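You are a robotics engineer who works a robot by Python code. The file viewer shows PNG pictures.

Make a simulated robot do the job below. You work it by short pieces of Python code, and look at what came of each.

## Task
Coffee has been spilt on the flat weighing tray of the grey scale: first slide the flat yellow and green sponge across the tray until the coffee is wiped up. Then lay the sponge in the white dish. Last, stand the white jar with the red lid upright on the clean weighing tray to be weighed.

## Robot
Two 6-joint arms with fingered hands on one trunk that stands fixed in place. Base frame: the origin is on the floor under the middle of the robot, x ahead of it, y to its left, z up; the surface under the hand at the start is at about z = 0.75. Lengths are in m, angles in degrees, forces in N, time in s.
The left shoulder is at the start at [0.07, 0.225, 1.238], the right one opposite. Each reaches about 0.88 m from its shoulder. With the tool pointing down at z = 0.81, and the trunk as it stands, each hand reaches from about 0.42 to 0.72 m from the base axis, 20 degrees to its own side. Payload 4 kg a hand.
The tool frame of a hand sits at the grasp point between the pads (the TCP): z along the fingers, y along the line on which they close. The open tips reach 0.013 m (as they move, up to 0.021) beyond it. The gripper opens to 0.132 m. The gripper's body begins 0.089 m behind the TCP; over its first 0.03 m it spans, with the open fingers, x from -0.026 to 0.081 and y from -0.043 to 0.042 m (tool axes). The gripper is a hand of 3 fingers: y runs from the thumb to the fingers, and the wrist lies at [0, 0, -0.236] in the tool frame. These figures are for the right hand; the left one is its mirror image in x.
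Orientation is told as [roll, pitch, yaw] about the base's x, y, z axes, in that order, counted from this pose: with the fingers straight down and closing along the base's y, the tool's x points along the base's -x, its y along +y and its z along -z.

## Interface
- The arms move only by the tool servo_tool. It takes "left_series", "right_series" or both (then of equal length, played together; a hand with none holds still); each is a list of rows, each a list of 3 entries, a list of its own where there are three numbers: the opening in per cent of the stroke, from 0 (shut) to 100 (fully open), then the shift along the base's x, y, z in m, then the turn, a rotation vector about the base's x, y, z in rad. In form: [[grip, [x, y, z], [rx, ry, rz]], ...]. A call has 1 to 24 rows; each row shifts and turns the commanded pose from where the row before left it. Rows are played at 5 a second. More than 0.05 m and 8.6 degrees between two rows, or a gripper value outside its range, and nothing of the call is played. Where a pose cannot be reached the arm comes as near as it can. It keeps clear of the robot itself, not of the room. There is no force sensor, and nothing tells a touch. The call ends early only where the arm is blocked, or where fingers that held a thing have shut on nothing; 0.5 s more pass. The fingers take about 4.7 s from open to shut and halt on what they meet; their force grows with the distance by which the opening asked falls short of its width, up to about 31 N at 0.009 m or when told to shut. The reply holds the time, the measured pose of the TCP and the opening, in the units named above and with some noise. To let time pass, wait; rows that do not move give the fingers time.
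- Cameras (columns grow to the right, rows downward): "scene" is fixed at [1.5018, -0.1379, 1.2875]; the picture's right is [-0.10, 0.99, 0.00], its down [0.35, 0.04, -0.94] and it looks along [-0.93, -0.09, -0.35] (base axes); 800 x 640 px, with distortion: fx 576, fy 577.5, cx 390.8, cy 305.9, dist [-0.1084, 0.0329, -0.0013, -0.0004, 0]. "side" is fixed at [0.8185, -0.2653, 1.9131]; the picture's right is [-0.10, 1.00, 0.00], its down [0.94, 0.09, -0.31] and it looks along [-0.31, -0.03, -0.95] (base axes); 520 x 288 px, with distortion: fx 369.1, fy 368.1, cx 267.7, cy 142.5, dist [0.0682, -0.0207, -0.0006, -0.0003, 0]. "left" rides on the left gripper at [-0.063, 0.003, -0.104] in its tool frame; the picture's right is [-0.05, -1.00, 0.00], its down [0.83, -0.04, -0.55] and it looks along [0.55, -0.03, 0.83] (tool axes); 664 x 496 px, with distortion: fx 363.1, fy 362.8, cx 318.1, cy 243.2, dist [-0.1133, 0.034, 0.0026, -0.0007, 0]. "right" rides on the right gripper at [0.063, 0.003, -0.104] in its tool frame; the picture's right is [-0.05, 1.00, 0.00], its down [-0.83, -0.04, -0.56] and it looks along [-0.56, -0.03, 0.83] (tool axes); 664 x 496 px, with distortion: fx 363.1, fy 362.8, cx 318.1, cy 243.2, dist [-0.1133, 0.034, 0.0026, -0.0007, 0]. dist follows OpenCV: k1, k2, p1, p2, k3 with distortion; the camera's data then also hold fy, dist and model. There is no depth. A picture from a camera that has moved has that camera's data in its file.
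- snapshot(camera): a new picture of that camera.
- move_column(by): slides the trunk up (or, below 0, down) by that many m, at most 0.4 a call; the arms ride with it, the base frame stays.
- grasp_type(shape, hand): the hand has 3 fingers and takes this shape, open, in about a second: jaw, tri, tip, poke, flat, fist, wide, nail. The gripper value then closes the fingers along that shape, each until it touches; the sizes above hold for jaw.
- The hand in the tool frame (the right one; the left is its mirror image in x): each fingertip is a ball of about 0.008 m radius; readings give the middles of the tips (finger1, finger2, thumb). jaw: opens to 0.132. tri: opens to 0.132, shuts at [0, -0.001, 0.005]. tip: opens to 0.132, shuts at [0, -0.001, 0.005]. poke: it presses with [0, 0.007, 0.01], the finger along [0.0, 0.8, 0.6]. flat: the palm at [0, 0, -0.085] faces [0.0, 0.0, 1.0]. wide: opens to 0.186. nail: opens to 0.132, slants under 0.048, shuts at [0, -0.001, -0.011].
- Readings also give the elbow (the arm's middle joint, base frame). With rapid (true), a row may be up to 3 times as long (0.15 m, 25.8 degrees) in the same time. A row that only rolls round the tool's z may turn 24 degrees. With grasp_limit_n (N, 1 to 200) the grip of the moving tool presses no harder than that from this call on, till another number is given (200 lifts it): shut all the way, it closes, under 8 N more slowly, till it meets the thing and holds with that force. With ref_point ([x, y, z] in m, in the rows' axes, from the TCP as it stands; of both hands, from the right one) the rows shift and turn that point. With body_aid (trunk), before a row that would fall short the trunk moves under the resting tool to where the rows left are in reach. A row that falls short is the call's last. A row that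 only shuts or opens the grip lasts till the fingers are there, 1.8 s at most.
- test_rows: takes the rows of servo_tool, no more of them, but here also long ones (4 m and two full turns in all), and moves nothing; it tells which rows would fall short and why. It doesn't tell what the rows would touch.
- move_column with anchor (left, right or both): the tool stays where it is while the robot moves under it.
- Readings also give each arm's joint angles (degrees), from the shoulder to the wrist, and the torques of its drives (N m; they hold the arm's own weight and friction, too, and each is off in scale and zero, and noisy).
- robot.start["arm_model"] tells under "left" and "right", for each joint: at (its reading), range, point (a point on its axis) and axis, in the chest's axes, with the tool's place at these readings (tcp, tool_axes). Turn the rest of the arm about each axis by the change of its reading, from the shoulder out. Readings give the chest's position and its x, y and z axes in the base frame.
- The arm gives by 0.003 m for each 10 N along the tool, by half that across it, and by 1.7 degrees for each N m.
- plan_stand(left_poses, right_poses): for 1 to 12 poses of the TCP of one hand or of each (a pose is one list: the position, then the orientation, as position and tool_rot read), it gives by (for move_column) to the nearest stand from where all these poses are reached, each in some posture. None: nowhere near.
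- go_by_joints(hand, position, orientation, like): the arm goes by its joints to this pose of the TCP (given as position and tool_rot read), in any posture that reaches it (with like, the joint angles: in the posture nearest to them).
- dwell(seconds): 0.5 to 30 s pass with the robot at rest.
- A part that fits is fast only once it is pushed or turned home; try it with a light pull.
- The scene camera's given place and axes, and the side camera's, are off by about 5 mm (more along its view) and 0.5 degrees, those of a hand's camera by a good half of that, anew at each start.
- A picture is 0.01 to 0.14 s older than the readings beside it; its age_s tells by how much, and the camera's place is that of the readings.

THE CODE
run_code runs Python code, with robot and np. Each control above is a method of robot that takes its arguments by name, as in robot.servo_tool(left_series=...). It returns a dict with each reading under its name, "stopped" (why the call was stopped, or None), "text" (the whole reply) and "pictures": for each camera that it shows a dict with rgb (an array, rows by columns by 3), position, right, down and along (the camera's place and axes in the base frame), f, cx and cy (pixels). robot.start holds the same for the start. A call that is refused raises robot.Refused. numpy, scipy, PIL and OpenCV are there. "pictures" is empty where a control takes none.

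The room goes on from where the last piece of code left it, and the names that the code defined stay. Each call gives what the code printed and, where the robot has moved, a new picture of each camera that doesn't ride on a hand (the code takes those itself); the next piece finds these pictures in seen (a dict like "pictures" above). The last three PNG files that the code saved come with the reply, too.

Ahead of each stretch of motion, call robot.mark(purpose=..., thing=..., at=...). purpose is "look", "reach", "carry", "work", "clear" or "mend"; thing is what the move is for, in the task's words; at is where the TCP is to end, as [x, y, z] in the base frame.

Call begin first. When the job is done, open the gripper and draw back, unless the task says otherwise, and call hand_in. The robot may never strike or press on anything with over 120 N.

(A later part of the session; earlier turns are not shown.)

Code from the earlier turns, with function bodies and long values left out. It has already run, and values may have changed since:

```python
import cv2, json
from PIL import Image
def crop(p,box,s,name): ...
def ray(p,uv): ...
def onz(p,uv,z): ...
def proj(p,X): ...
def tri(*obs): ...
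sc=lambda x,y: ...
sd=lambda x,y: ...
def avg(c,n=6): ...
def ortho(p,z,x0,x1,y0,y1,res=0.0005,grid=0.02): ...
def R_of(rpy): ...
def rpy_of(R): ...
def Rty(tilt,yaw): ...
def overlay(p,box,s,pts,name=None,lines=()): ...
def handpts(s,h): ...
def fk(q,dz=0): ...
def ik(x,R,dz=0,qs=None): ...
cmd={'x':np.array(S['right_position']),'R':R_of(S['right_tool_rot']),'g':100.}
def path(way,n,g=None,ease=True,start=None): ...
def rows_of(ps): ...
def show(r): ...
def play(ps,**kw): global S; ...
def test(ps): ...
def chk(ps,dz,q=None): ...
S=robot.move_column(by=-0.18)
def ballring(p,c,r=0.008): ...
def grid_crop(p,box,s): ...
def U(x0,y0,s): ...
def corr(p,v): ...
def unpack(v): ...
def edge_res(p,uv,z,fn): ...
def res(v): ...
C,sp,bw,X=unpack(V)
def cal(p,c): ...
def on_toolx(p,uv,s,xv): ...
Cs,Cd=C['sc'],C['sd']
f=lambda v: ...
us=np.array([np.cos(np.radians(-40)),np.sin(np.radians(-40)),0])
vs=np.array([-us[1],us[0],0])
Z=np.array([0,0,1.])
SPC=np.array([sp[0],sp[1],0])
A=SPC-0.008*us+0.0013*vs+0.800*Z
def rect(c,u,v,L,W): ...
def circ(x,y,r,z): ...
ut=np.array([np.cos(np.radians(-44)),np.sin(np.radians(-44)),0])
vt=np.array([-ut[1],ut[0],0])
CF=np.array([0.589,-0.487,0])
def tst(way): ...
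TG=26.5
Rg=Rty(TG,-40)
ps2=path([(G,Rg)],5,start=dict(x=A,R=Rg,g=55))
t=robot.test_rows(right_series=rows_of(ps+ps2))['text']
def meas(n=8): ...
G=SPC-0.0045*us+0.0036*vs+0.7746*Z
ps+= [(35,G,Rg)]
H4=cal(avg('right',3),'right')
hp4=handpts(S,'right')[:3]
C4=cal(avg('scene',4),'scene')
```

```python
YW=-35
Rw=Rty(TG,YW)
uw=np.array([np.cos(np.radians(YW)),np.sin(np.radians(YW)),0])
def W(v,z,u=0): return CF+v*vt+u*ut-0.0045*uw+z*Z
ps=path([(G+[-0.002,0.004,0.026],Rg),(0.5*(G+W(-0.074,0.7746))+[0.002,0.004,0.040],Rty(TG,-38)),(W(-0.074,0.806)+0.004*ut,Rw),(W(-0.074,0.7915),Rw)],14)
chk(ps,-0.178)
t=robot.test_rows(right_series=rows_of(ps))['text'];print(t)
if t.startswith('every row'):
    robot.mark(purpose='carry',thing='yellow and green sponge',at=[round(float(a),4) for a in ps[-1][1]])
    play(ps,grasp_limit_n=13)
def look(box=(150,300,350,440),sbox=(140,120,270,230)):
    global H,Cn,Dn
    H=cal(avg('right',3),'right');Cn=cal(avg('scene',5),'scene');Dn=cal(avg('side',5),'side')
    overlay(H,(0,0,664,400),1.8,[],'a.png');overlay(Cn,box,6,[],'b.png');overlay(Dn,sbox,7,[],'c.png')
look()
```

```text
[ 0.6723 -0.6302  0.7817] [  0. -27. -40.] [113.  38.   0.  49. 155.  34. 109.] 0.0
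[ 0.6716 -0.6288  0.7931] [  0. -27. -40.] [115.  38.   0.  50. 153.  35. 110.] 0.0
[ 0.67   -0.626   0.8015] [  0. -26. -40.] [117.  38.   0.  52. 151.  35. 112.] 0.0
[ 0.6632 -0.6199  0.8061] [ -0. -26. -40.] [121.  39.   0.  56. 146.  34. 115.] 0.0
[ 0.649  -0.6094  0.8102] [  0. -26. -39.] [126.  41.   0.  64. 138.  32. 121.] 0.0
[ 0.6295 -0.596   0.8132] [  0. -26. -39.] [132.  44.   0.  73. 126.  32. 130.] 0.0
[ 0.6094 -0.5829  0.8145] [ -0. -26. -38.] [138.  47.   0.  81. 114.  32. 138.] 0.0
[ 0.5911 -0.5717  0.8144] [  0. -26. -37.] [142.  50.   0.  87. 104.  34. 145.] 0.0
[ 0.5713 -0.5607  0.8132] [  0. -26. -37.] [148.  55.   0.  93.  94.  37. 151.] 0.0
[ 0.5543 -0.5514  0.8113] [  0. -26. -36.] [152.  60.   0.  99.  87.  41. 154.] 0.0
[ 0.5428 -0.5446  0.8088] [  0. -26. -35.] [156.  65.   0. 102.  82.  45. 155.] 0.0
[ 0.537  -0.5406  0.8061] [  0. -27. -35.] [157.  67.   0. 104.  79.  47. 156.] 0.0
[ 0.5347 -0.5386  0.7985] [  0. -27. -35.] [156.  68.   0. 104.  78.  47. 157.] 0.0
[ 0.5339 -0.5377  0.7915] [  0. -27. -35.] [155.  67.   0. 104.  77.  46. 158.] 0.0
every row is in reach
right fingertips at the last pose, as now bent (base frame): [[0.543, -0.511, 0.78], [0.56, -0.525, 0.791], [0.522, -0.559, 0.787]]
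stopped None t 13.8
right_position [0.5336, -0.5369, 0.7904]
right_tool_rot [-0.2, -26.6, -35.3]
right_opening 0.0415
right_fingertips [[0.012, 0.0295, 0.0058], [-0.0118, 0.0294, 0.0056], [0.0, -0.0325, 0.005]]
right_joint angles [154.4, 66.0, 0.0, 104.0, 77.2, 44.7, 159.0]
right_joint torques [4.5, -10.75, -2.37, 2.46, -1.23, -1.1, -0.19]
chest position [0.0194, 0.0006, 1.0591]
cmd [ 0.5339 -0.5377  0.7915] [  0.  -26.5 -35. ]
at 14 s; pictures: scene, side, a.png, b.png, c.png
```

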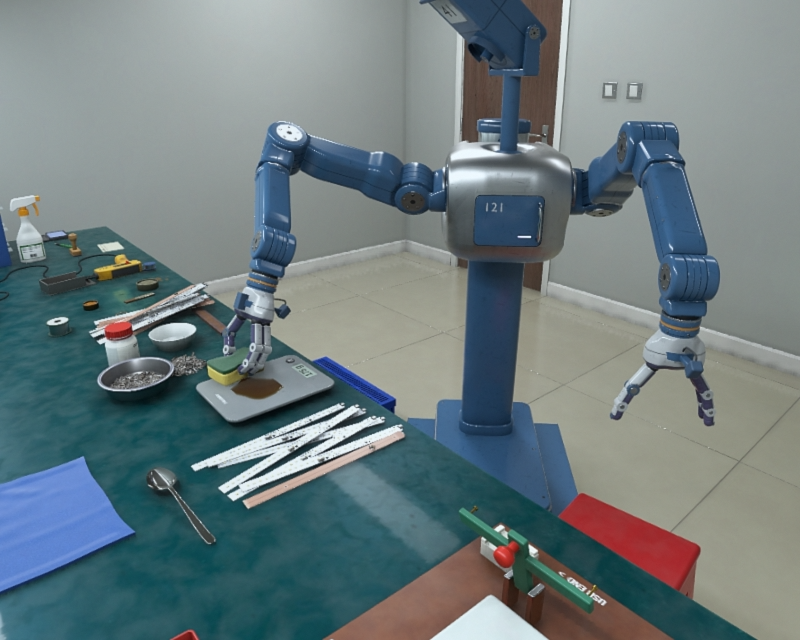

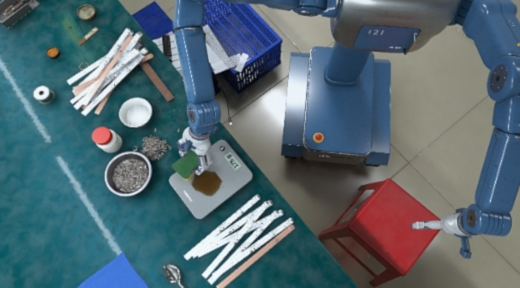

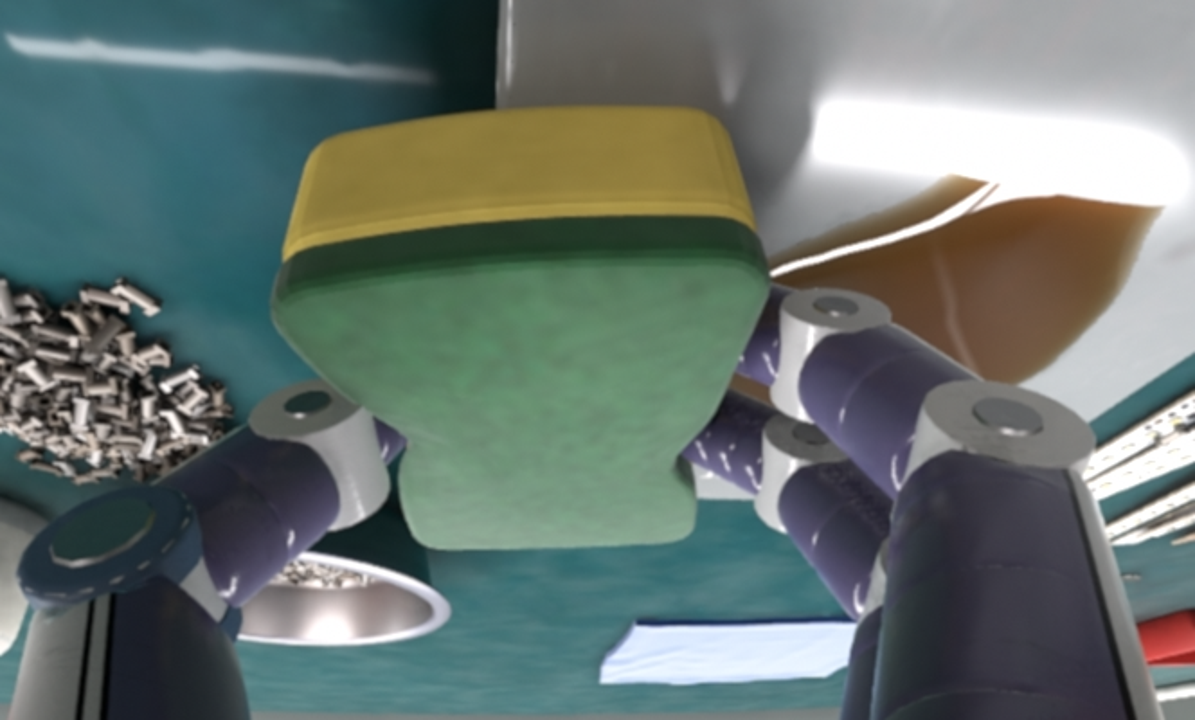

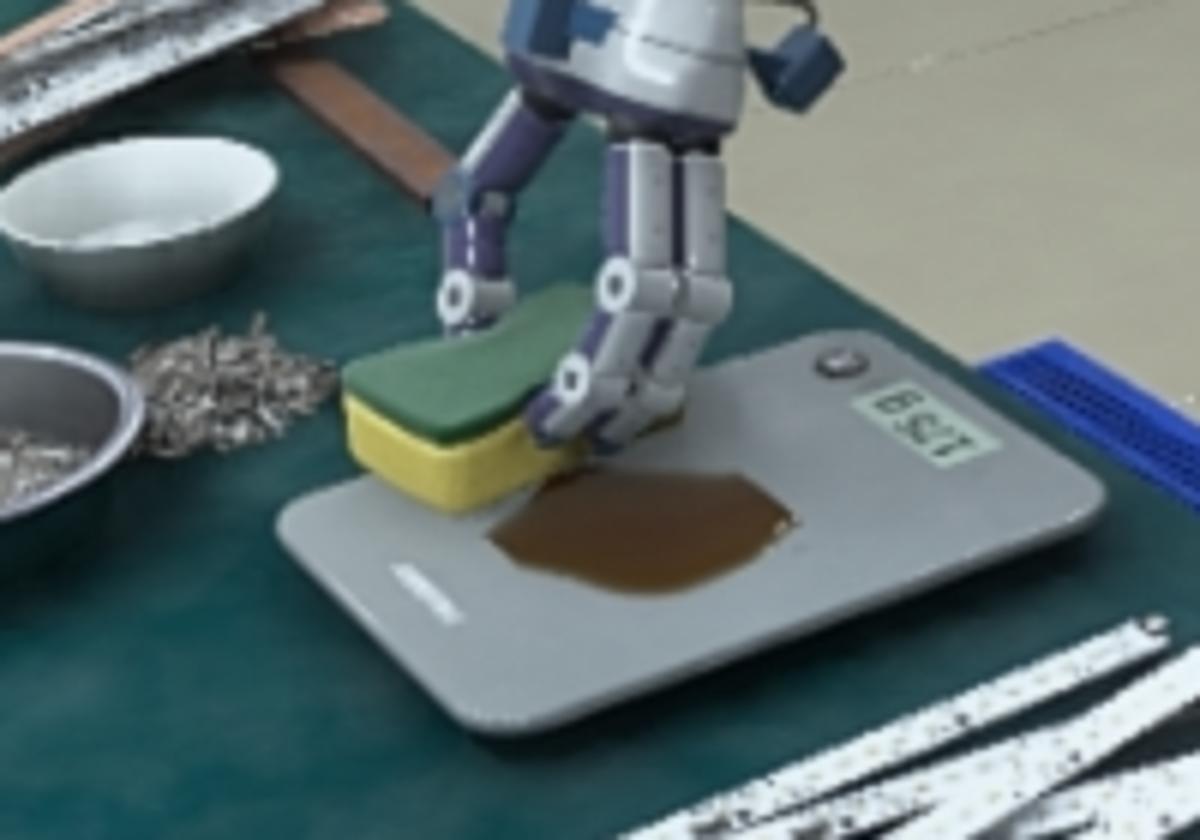

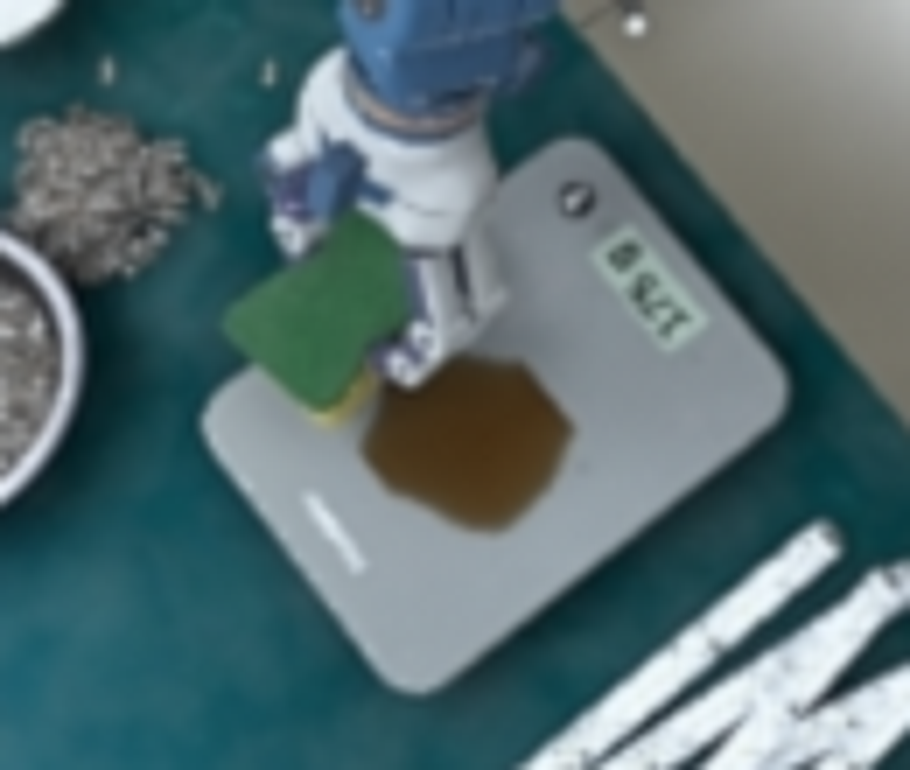

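```python
ps=path([(W(-0.06,0.7905),Rw),(W(0.03,0.7905),Rw)],12)
robot.mark(purpose='work',thing='wipe the coffee on the weighing tray with the sponge',at=[round(float(a),4) for a in ps[-1][1]])
play(ps);look()
```

```text
stopped None t 16.7
right_position [0.6064, -0.4628, 0.7902]
right_tool_rot [-0.2, -26.4, -35.2]
right_opening 0.0415
right_fingertips [[0.012, 0.0295, 0.0058], [-0.0118, 0.0294, 0.0056], [0.0, -0.0325, 0.005]]
right_joint angles [137.3, 34.4, 0.0, 97.2, 99.0, 26.3, 167.3]
right_joint torques [8.97, -4.67, -2.44, 0.91, -1.22, -1.44, -0.19]
chest position [0.0195, 0.0005, 1.0591]
cmd [ 0.6062 -0.4628  0.7905] [  0.  -26.5 -35. ]
at 17 s; pictures: scene, side, a.png, b.png, c.png
```

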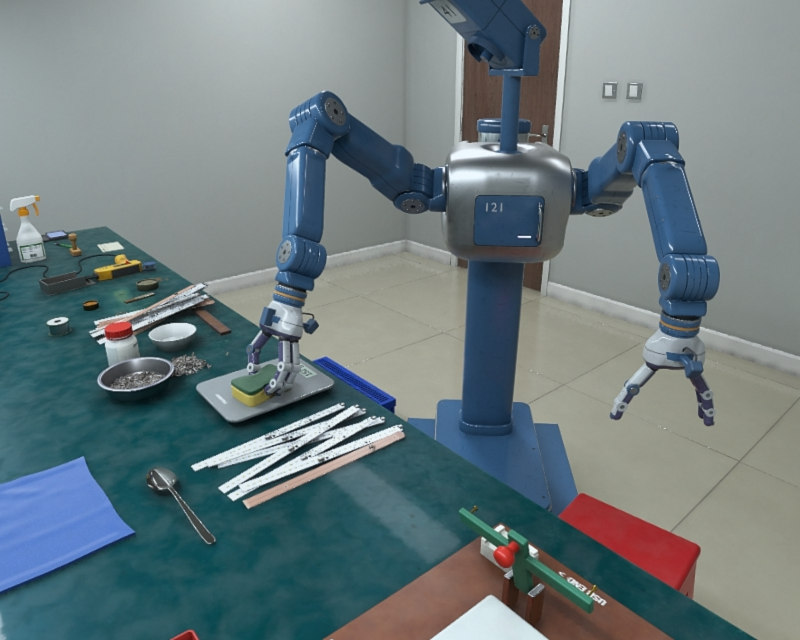

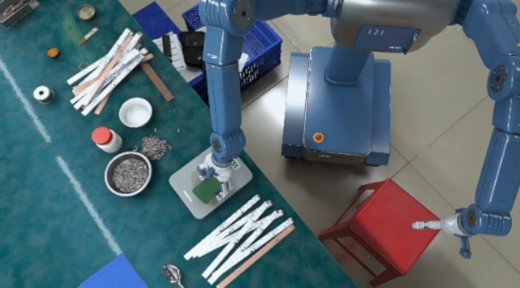

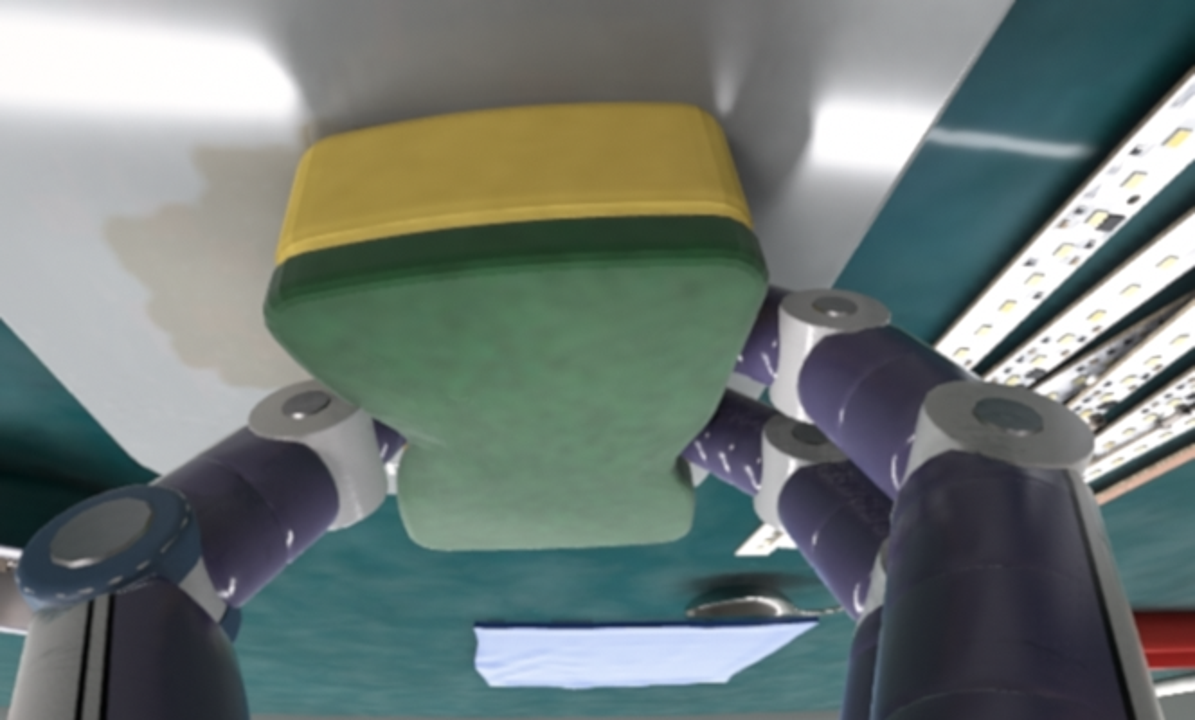

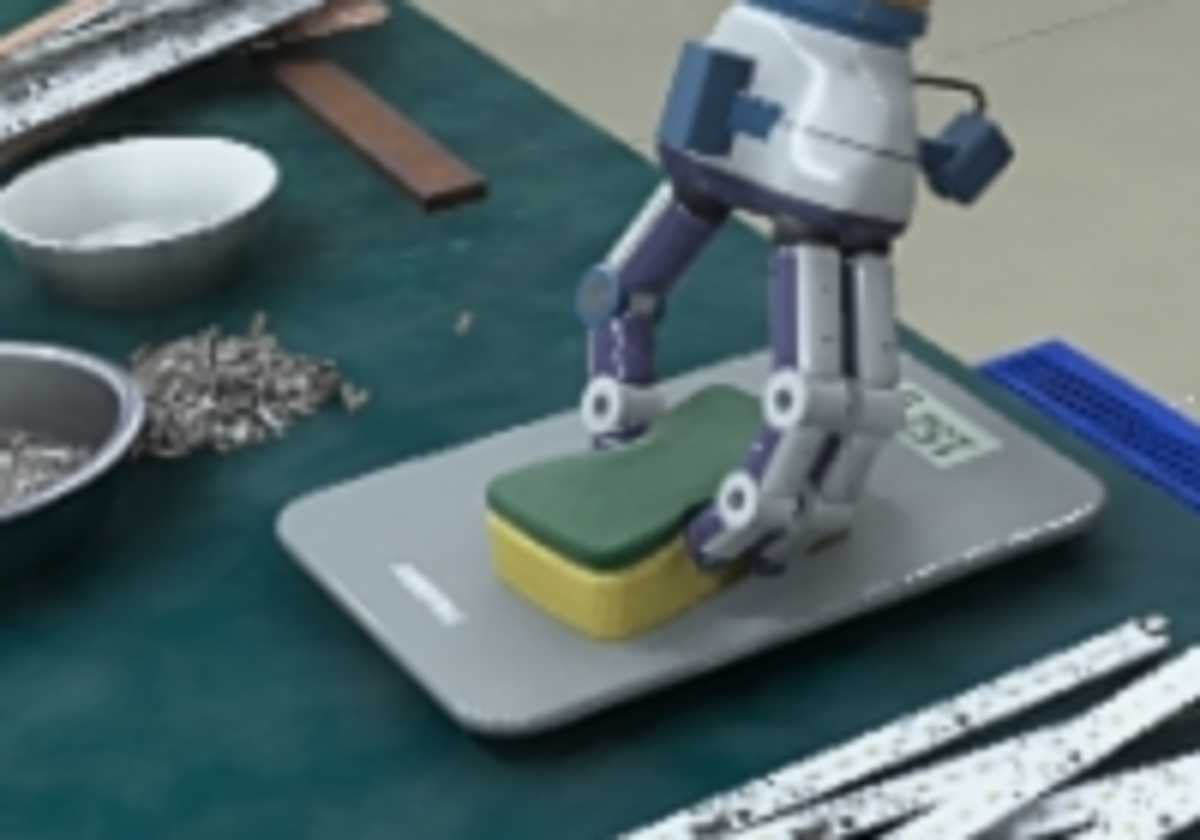

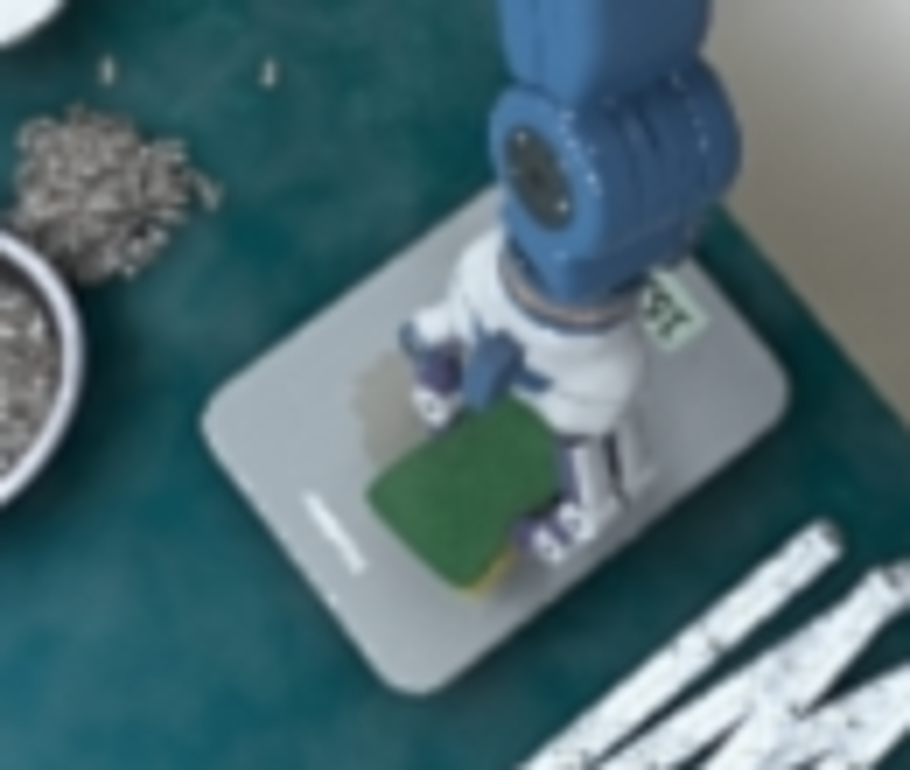

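```python
e1=W(0.066,0.789)
ps=path([(e1,Rw)],5)
ps+=path([(W(-0.070,0.7893),Rw)],15,start=dict(x=e1,R=Rw,g=cmd['g']))
t=robot.test_rows(right_series=rows_of(ps))['text'];print(t)
if t.startswith('every row'):
    robot.mark(purpose='work',thing='wipe the coffee on the weighing tray with the sponge',at=[round(float(a),4) for a in ps[-1][1]])
    play(ps);look()
```

```text
every row is in reach
right fingertips at the last pose, as now bent (base frame): [[0.547, -0.506, 0.776], [0.565, -0.519, 0.787], [0.521, -0.562, 0.783]]
stopped None t 21.1
right_position [0.5389, -0.5329, 0.789]
right_tool_rot [0.2, -26.5, -35.2]
right_opening 0.0423
right_fingertips [[0.0124, 0.0306, 0.0064], [-0.0121, 0.0298, 0.0052], [-0.0002, -0.0307, 0.0047]]
right_joint angles [153.2, 64.5, 0.0, 103.9, 77.9, 43.1, 159.7]
right_joint torques [3.25, -9.46, -1.65, 2.25, -1.51, -0.61, -0.09]
chest position [0.0195, 0.0008, 1.0591]
cmd [ 0.5367 -0.5348  0.7893] [  0.  -26.5 -35. ]
at 21 s; pictures: scene, side, a.png, b.png, c.png
```

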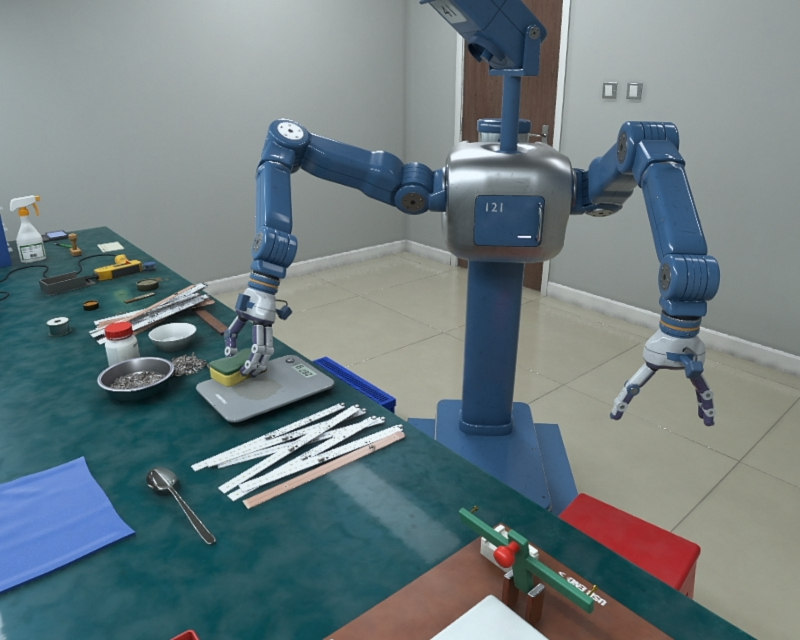

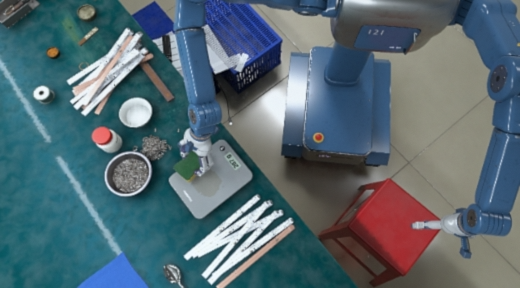

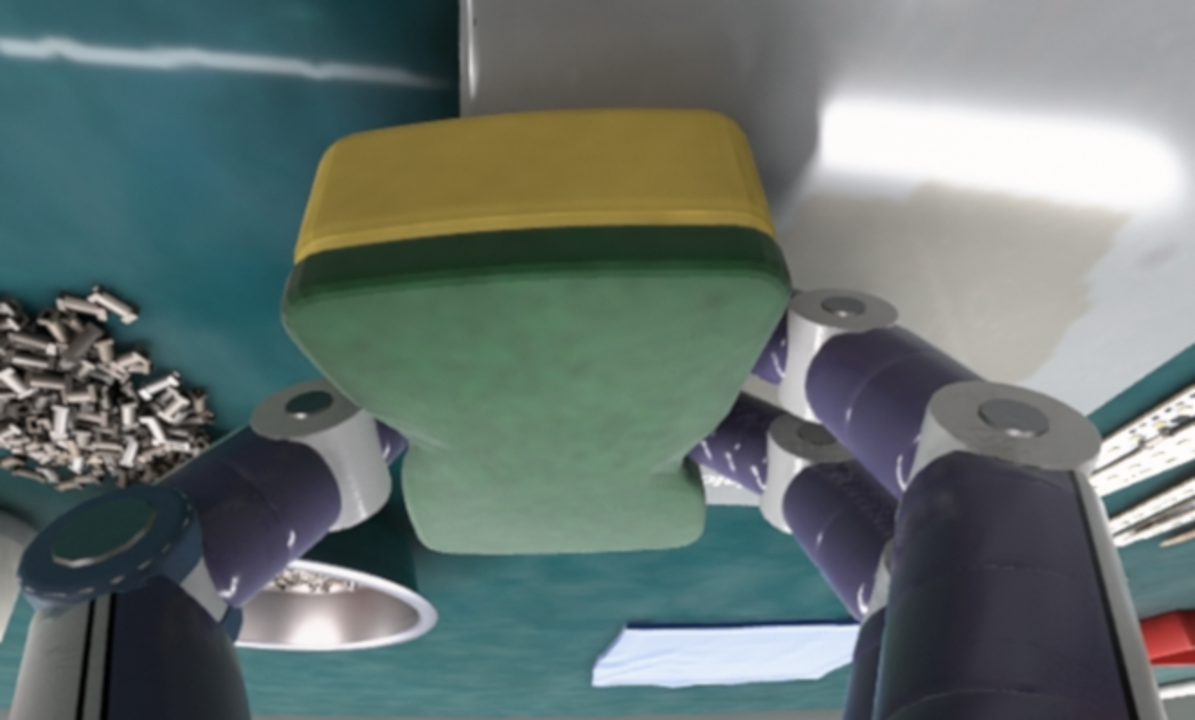

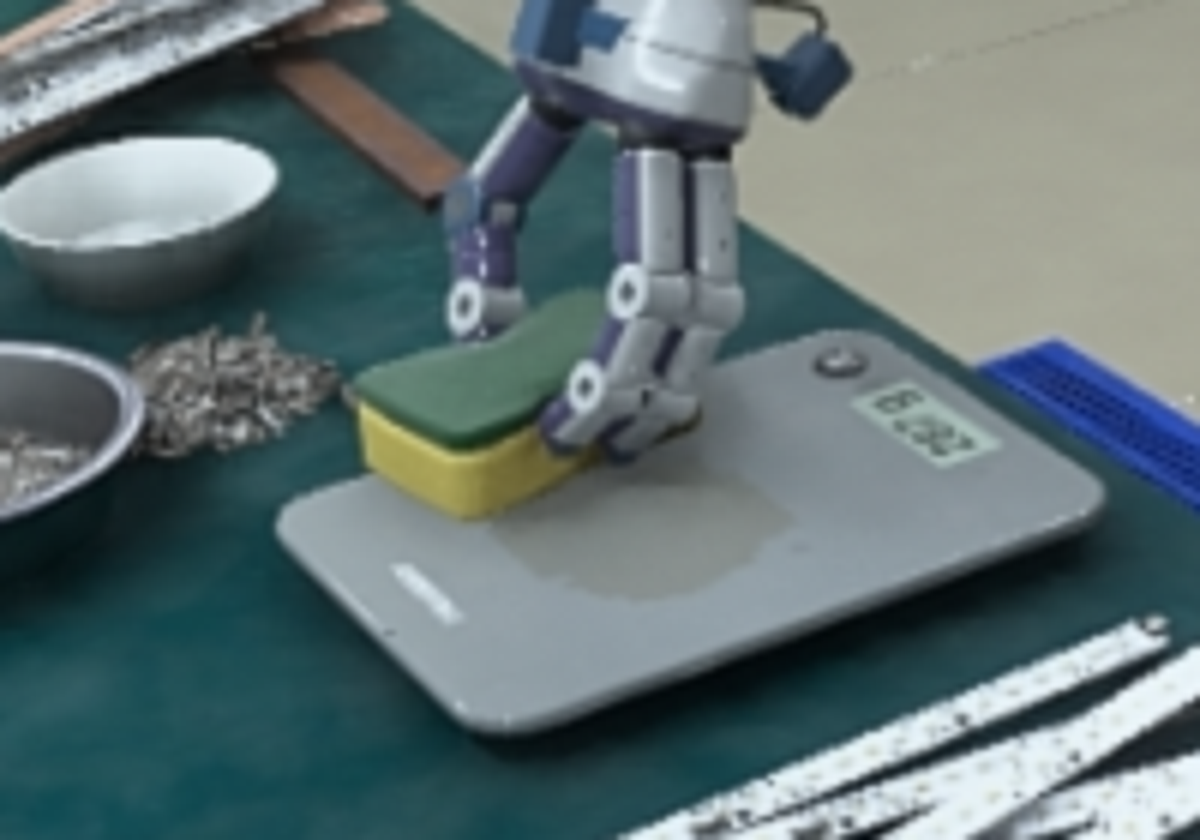

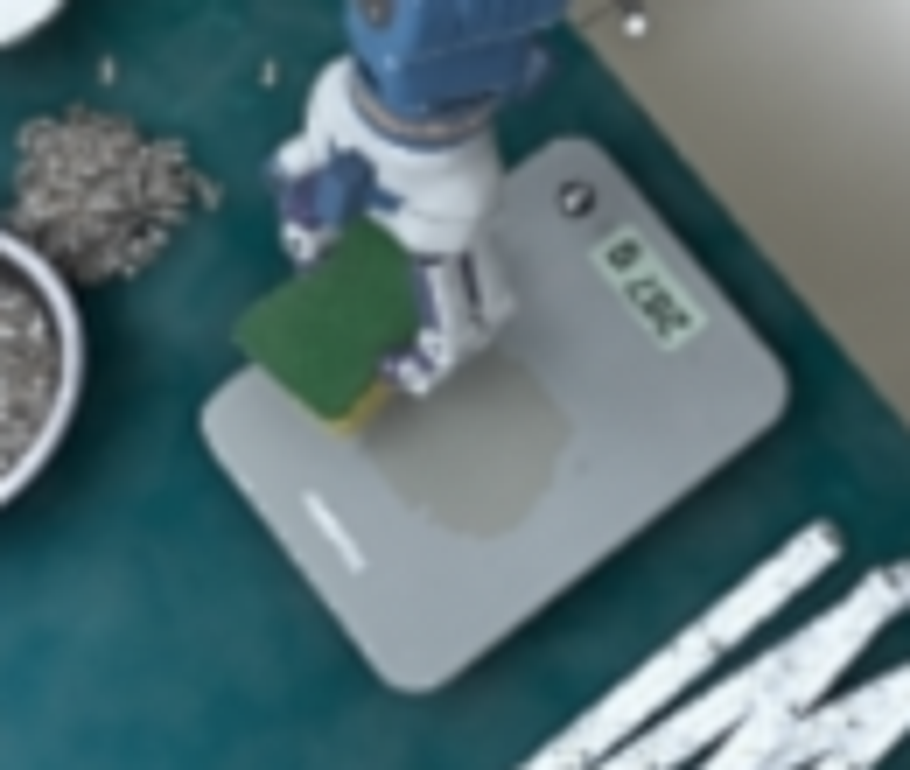

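```python
def sample(p,pts):
    uv=proj(p,pts).astype(np.float32); return cv2.remap(p['rgb'].astype(np.float32),uv[None,:,0],uv[None,:,1],cv2.INTER_LINEAR)[0]
def tint():
    inn=np.array([CF+a*ut+b*vt+0.769*Z for a in np.linspace(-0.015,0.02,8) for b in np.linspace(0.008,0.028,6)])
    out=np.array([CF+a*ut+b*vt+0.769*Z for a in np.linspace(-0.005,0.03,8) for b in np.linspace(0.053,0.07,6)])
    for p in (Cn,Dn):
        a,b=sample(p,inn).mean(0),sample(p,out).mean(0);print(a,b,a/b)
tint()
def forth_back(z,v1=0.066,v0=-0.072,n=12,u=0):
    e1=W(v1,z,u)
    ps=path([(e1,Rw)],n)
    return ps+path([(W(v0,z,u),Rw)],n,start=dict(x=e1,R=Rw,g=cmd['g']))
ps=forth_back(0.7888)
robot.mark(purpose='work',thing='wipe the coffee on the weighing tray with the sponge',at=[round(float(a),4) for a in ps[-1][1]])
play(ps);look();tint()
```

```text
[131.6675 139.7717 138.288 ] [146.4912 160.2352 168.1671] [0.8988 0.8723 0.8223]
[136.9023 143.3379 141.468 ] [152.6972 164.7496 172.2658] [0.8966 0.87   0.8212]
stopped None t 26.3
right_position [0.5368, -0.5354, 0.7879]
right_tool_rot [0.3, -26.6, -35.1]
right_opening 0.0452
right_fingertips [[0.0122, 0.0384, 0.0068], [-0.0118, 0.0305, 0.0059], [0.0001, -0.0305, 0.004]]
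right_joint angles [153.6, 65.4, 0.0, 103.9, 77.4, 43.6, 159.3]
right_joint torques [2.3, -8.01, -0.86, 1.23, -1.81, 0.35, -0.26]
chest position [0.0199, 0.0011, 1.0591]
cmd [ 0.5353 -0.5362  0.7888] [  0.  -26.5 -35. ]
[20.0058 47.7884 51.2465] [33.1238 74.1988 78.56  ] [0.604  0.6441 0.6523]
[25.9585 70.9504 76.9476] [17.9184 72.2024 78.3879] [1.4487 0.9827 0.9816]
at 26 s; pictures: scene, side, a.png, b.png, c.png
```

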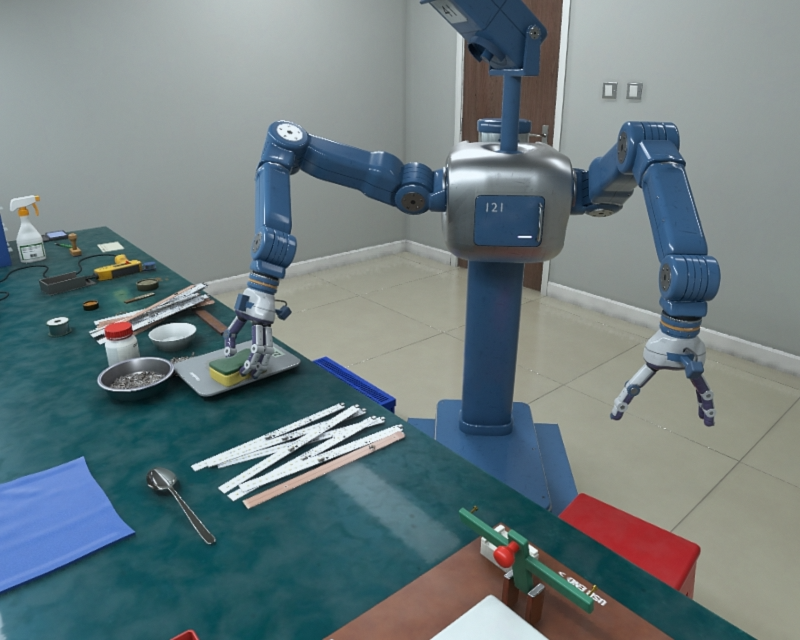

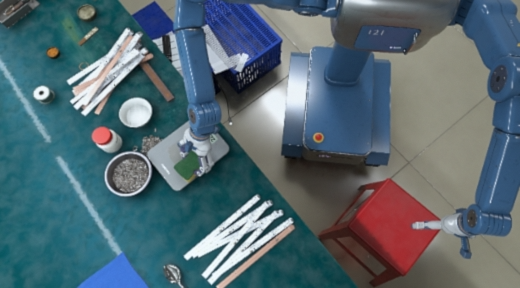

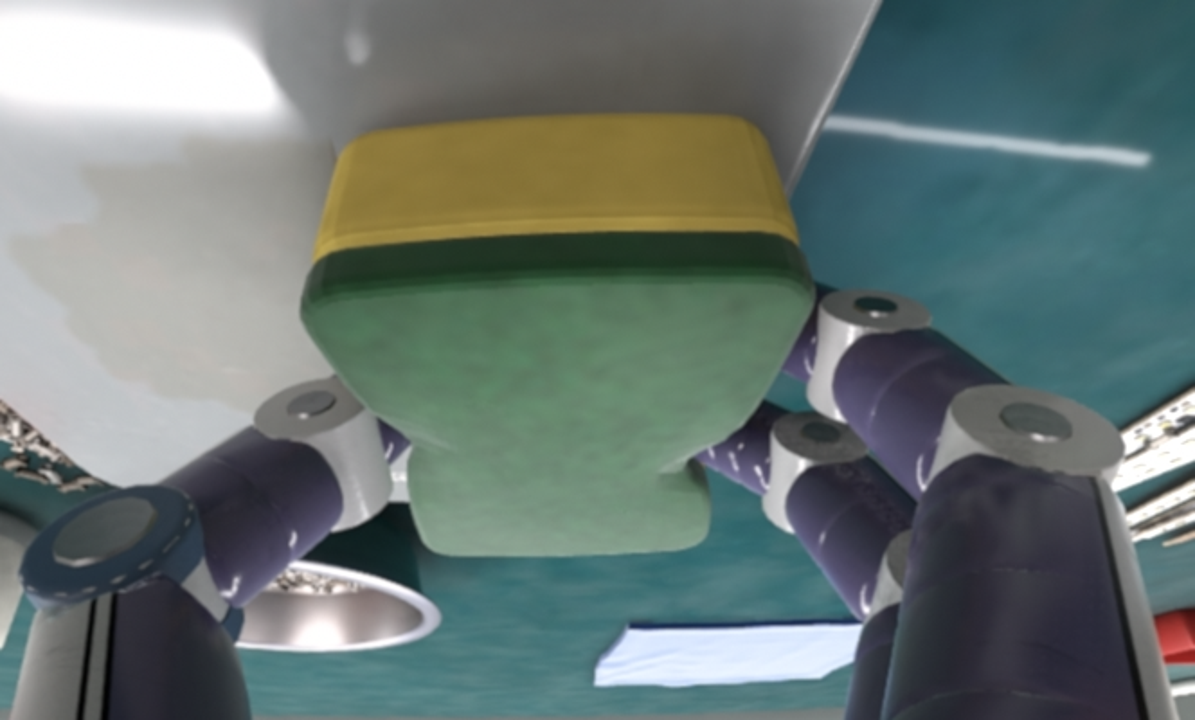

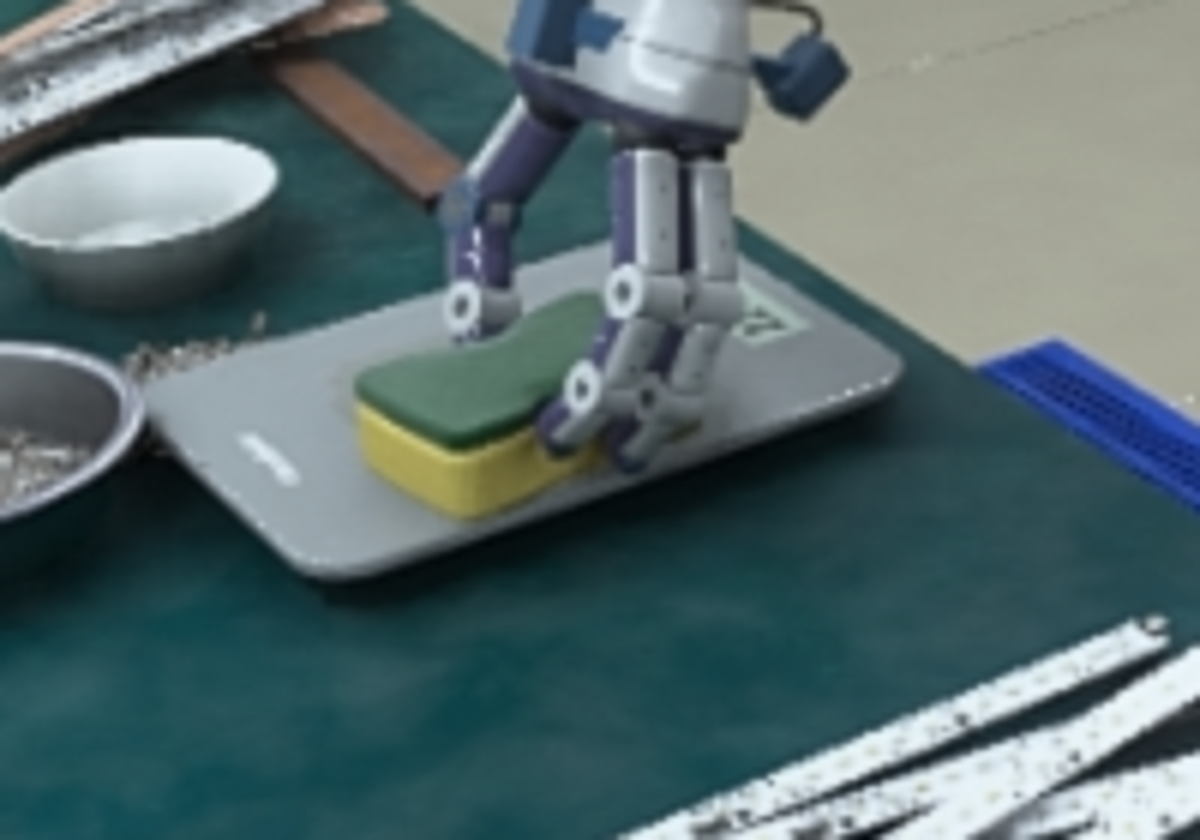

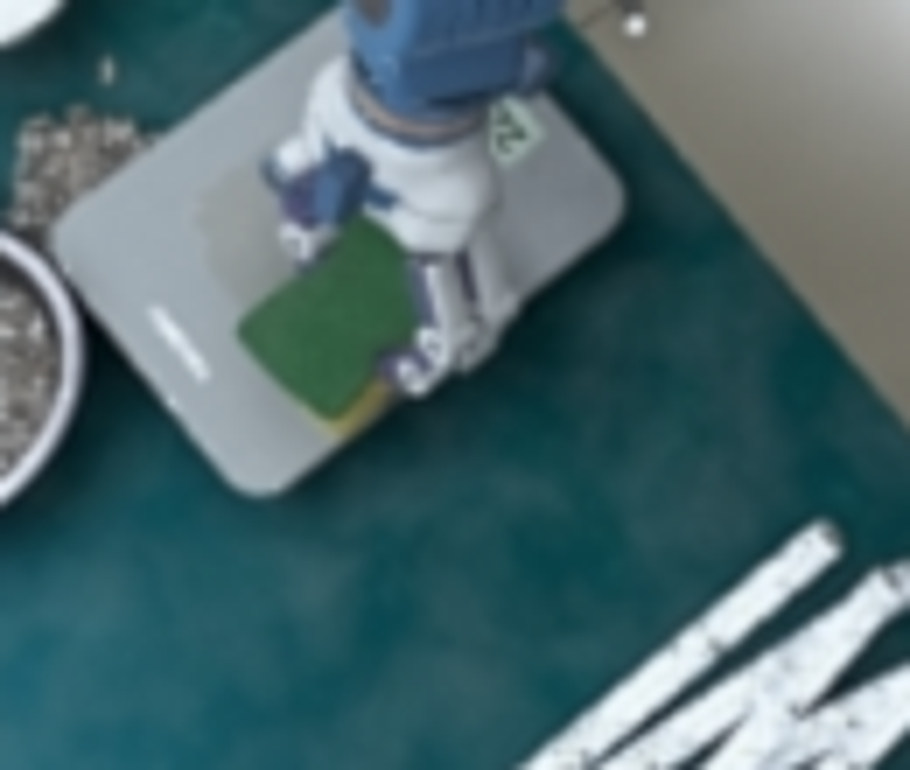

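```python
print(handpts(S,'right')[:3])
ims=[ortho(p,0.769,0.30,0.72,-0.86,-0.32,res=0.0007) for p in (Cd,Dn)]
Wd=Image.new('RGB',(ims[0].width*2,ims[0].height)); Wd.paste(ims[0],(0,0)); Wd.paste(ims[1],(ims[0].width,0)); Wd.save('a.png')
ims=[overlay(p,(90,310,250,410),7,[]) for p in (Cs,Cn)]
Wd=Image.new('RGB',(ims[0].width,ims[0].height*2)); Wd.paste(ims[0],(0,0)); Wd.paste(ims[1],(0,ims[0].height)); Wd.save('b.png')
ims=[ortho(p,0.769,0.30,0.72,-0.86,-0.32,res=0.0007) for p in (Cs,Cn)]
Wd=Image.new('RGB',(ims[0].width*2,ims[0].height)); Wd.paste(ims[0],(0,0)); Wd.paste(ims[1],(ims[0].width,0)); Wd.save('c.png')
```

```text
[[ 0.5524 -0.4994  0.7765]
 [ 0.5651 -0.518   0.7881]
 [ 0.5207 -0.5614  0.7841]]
at 26 s; pictures: a.png, b.png, c.png
```

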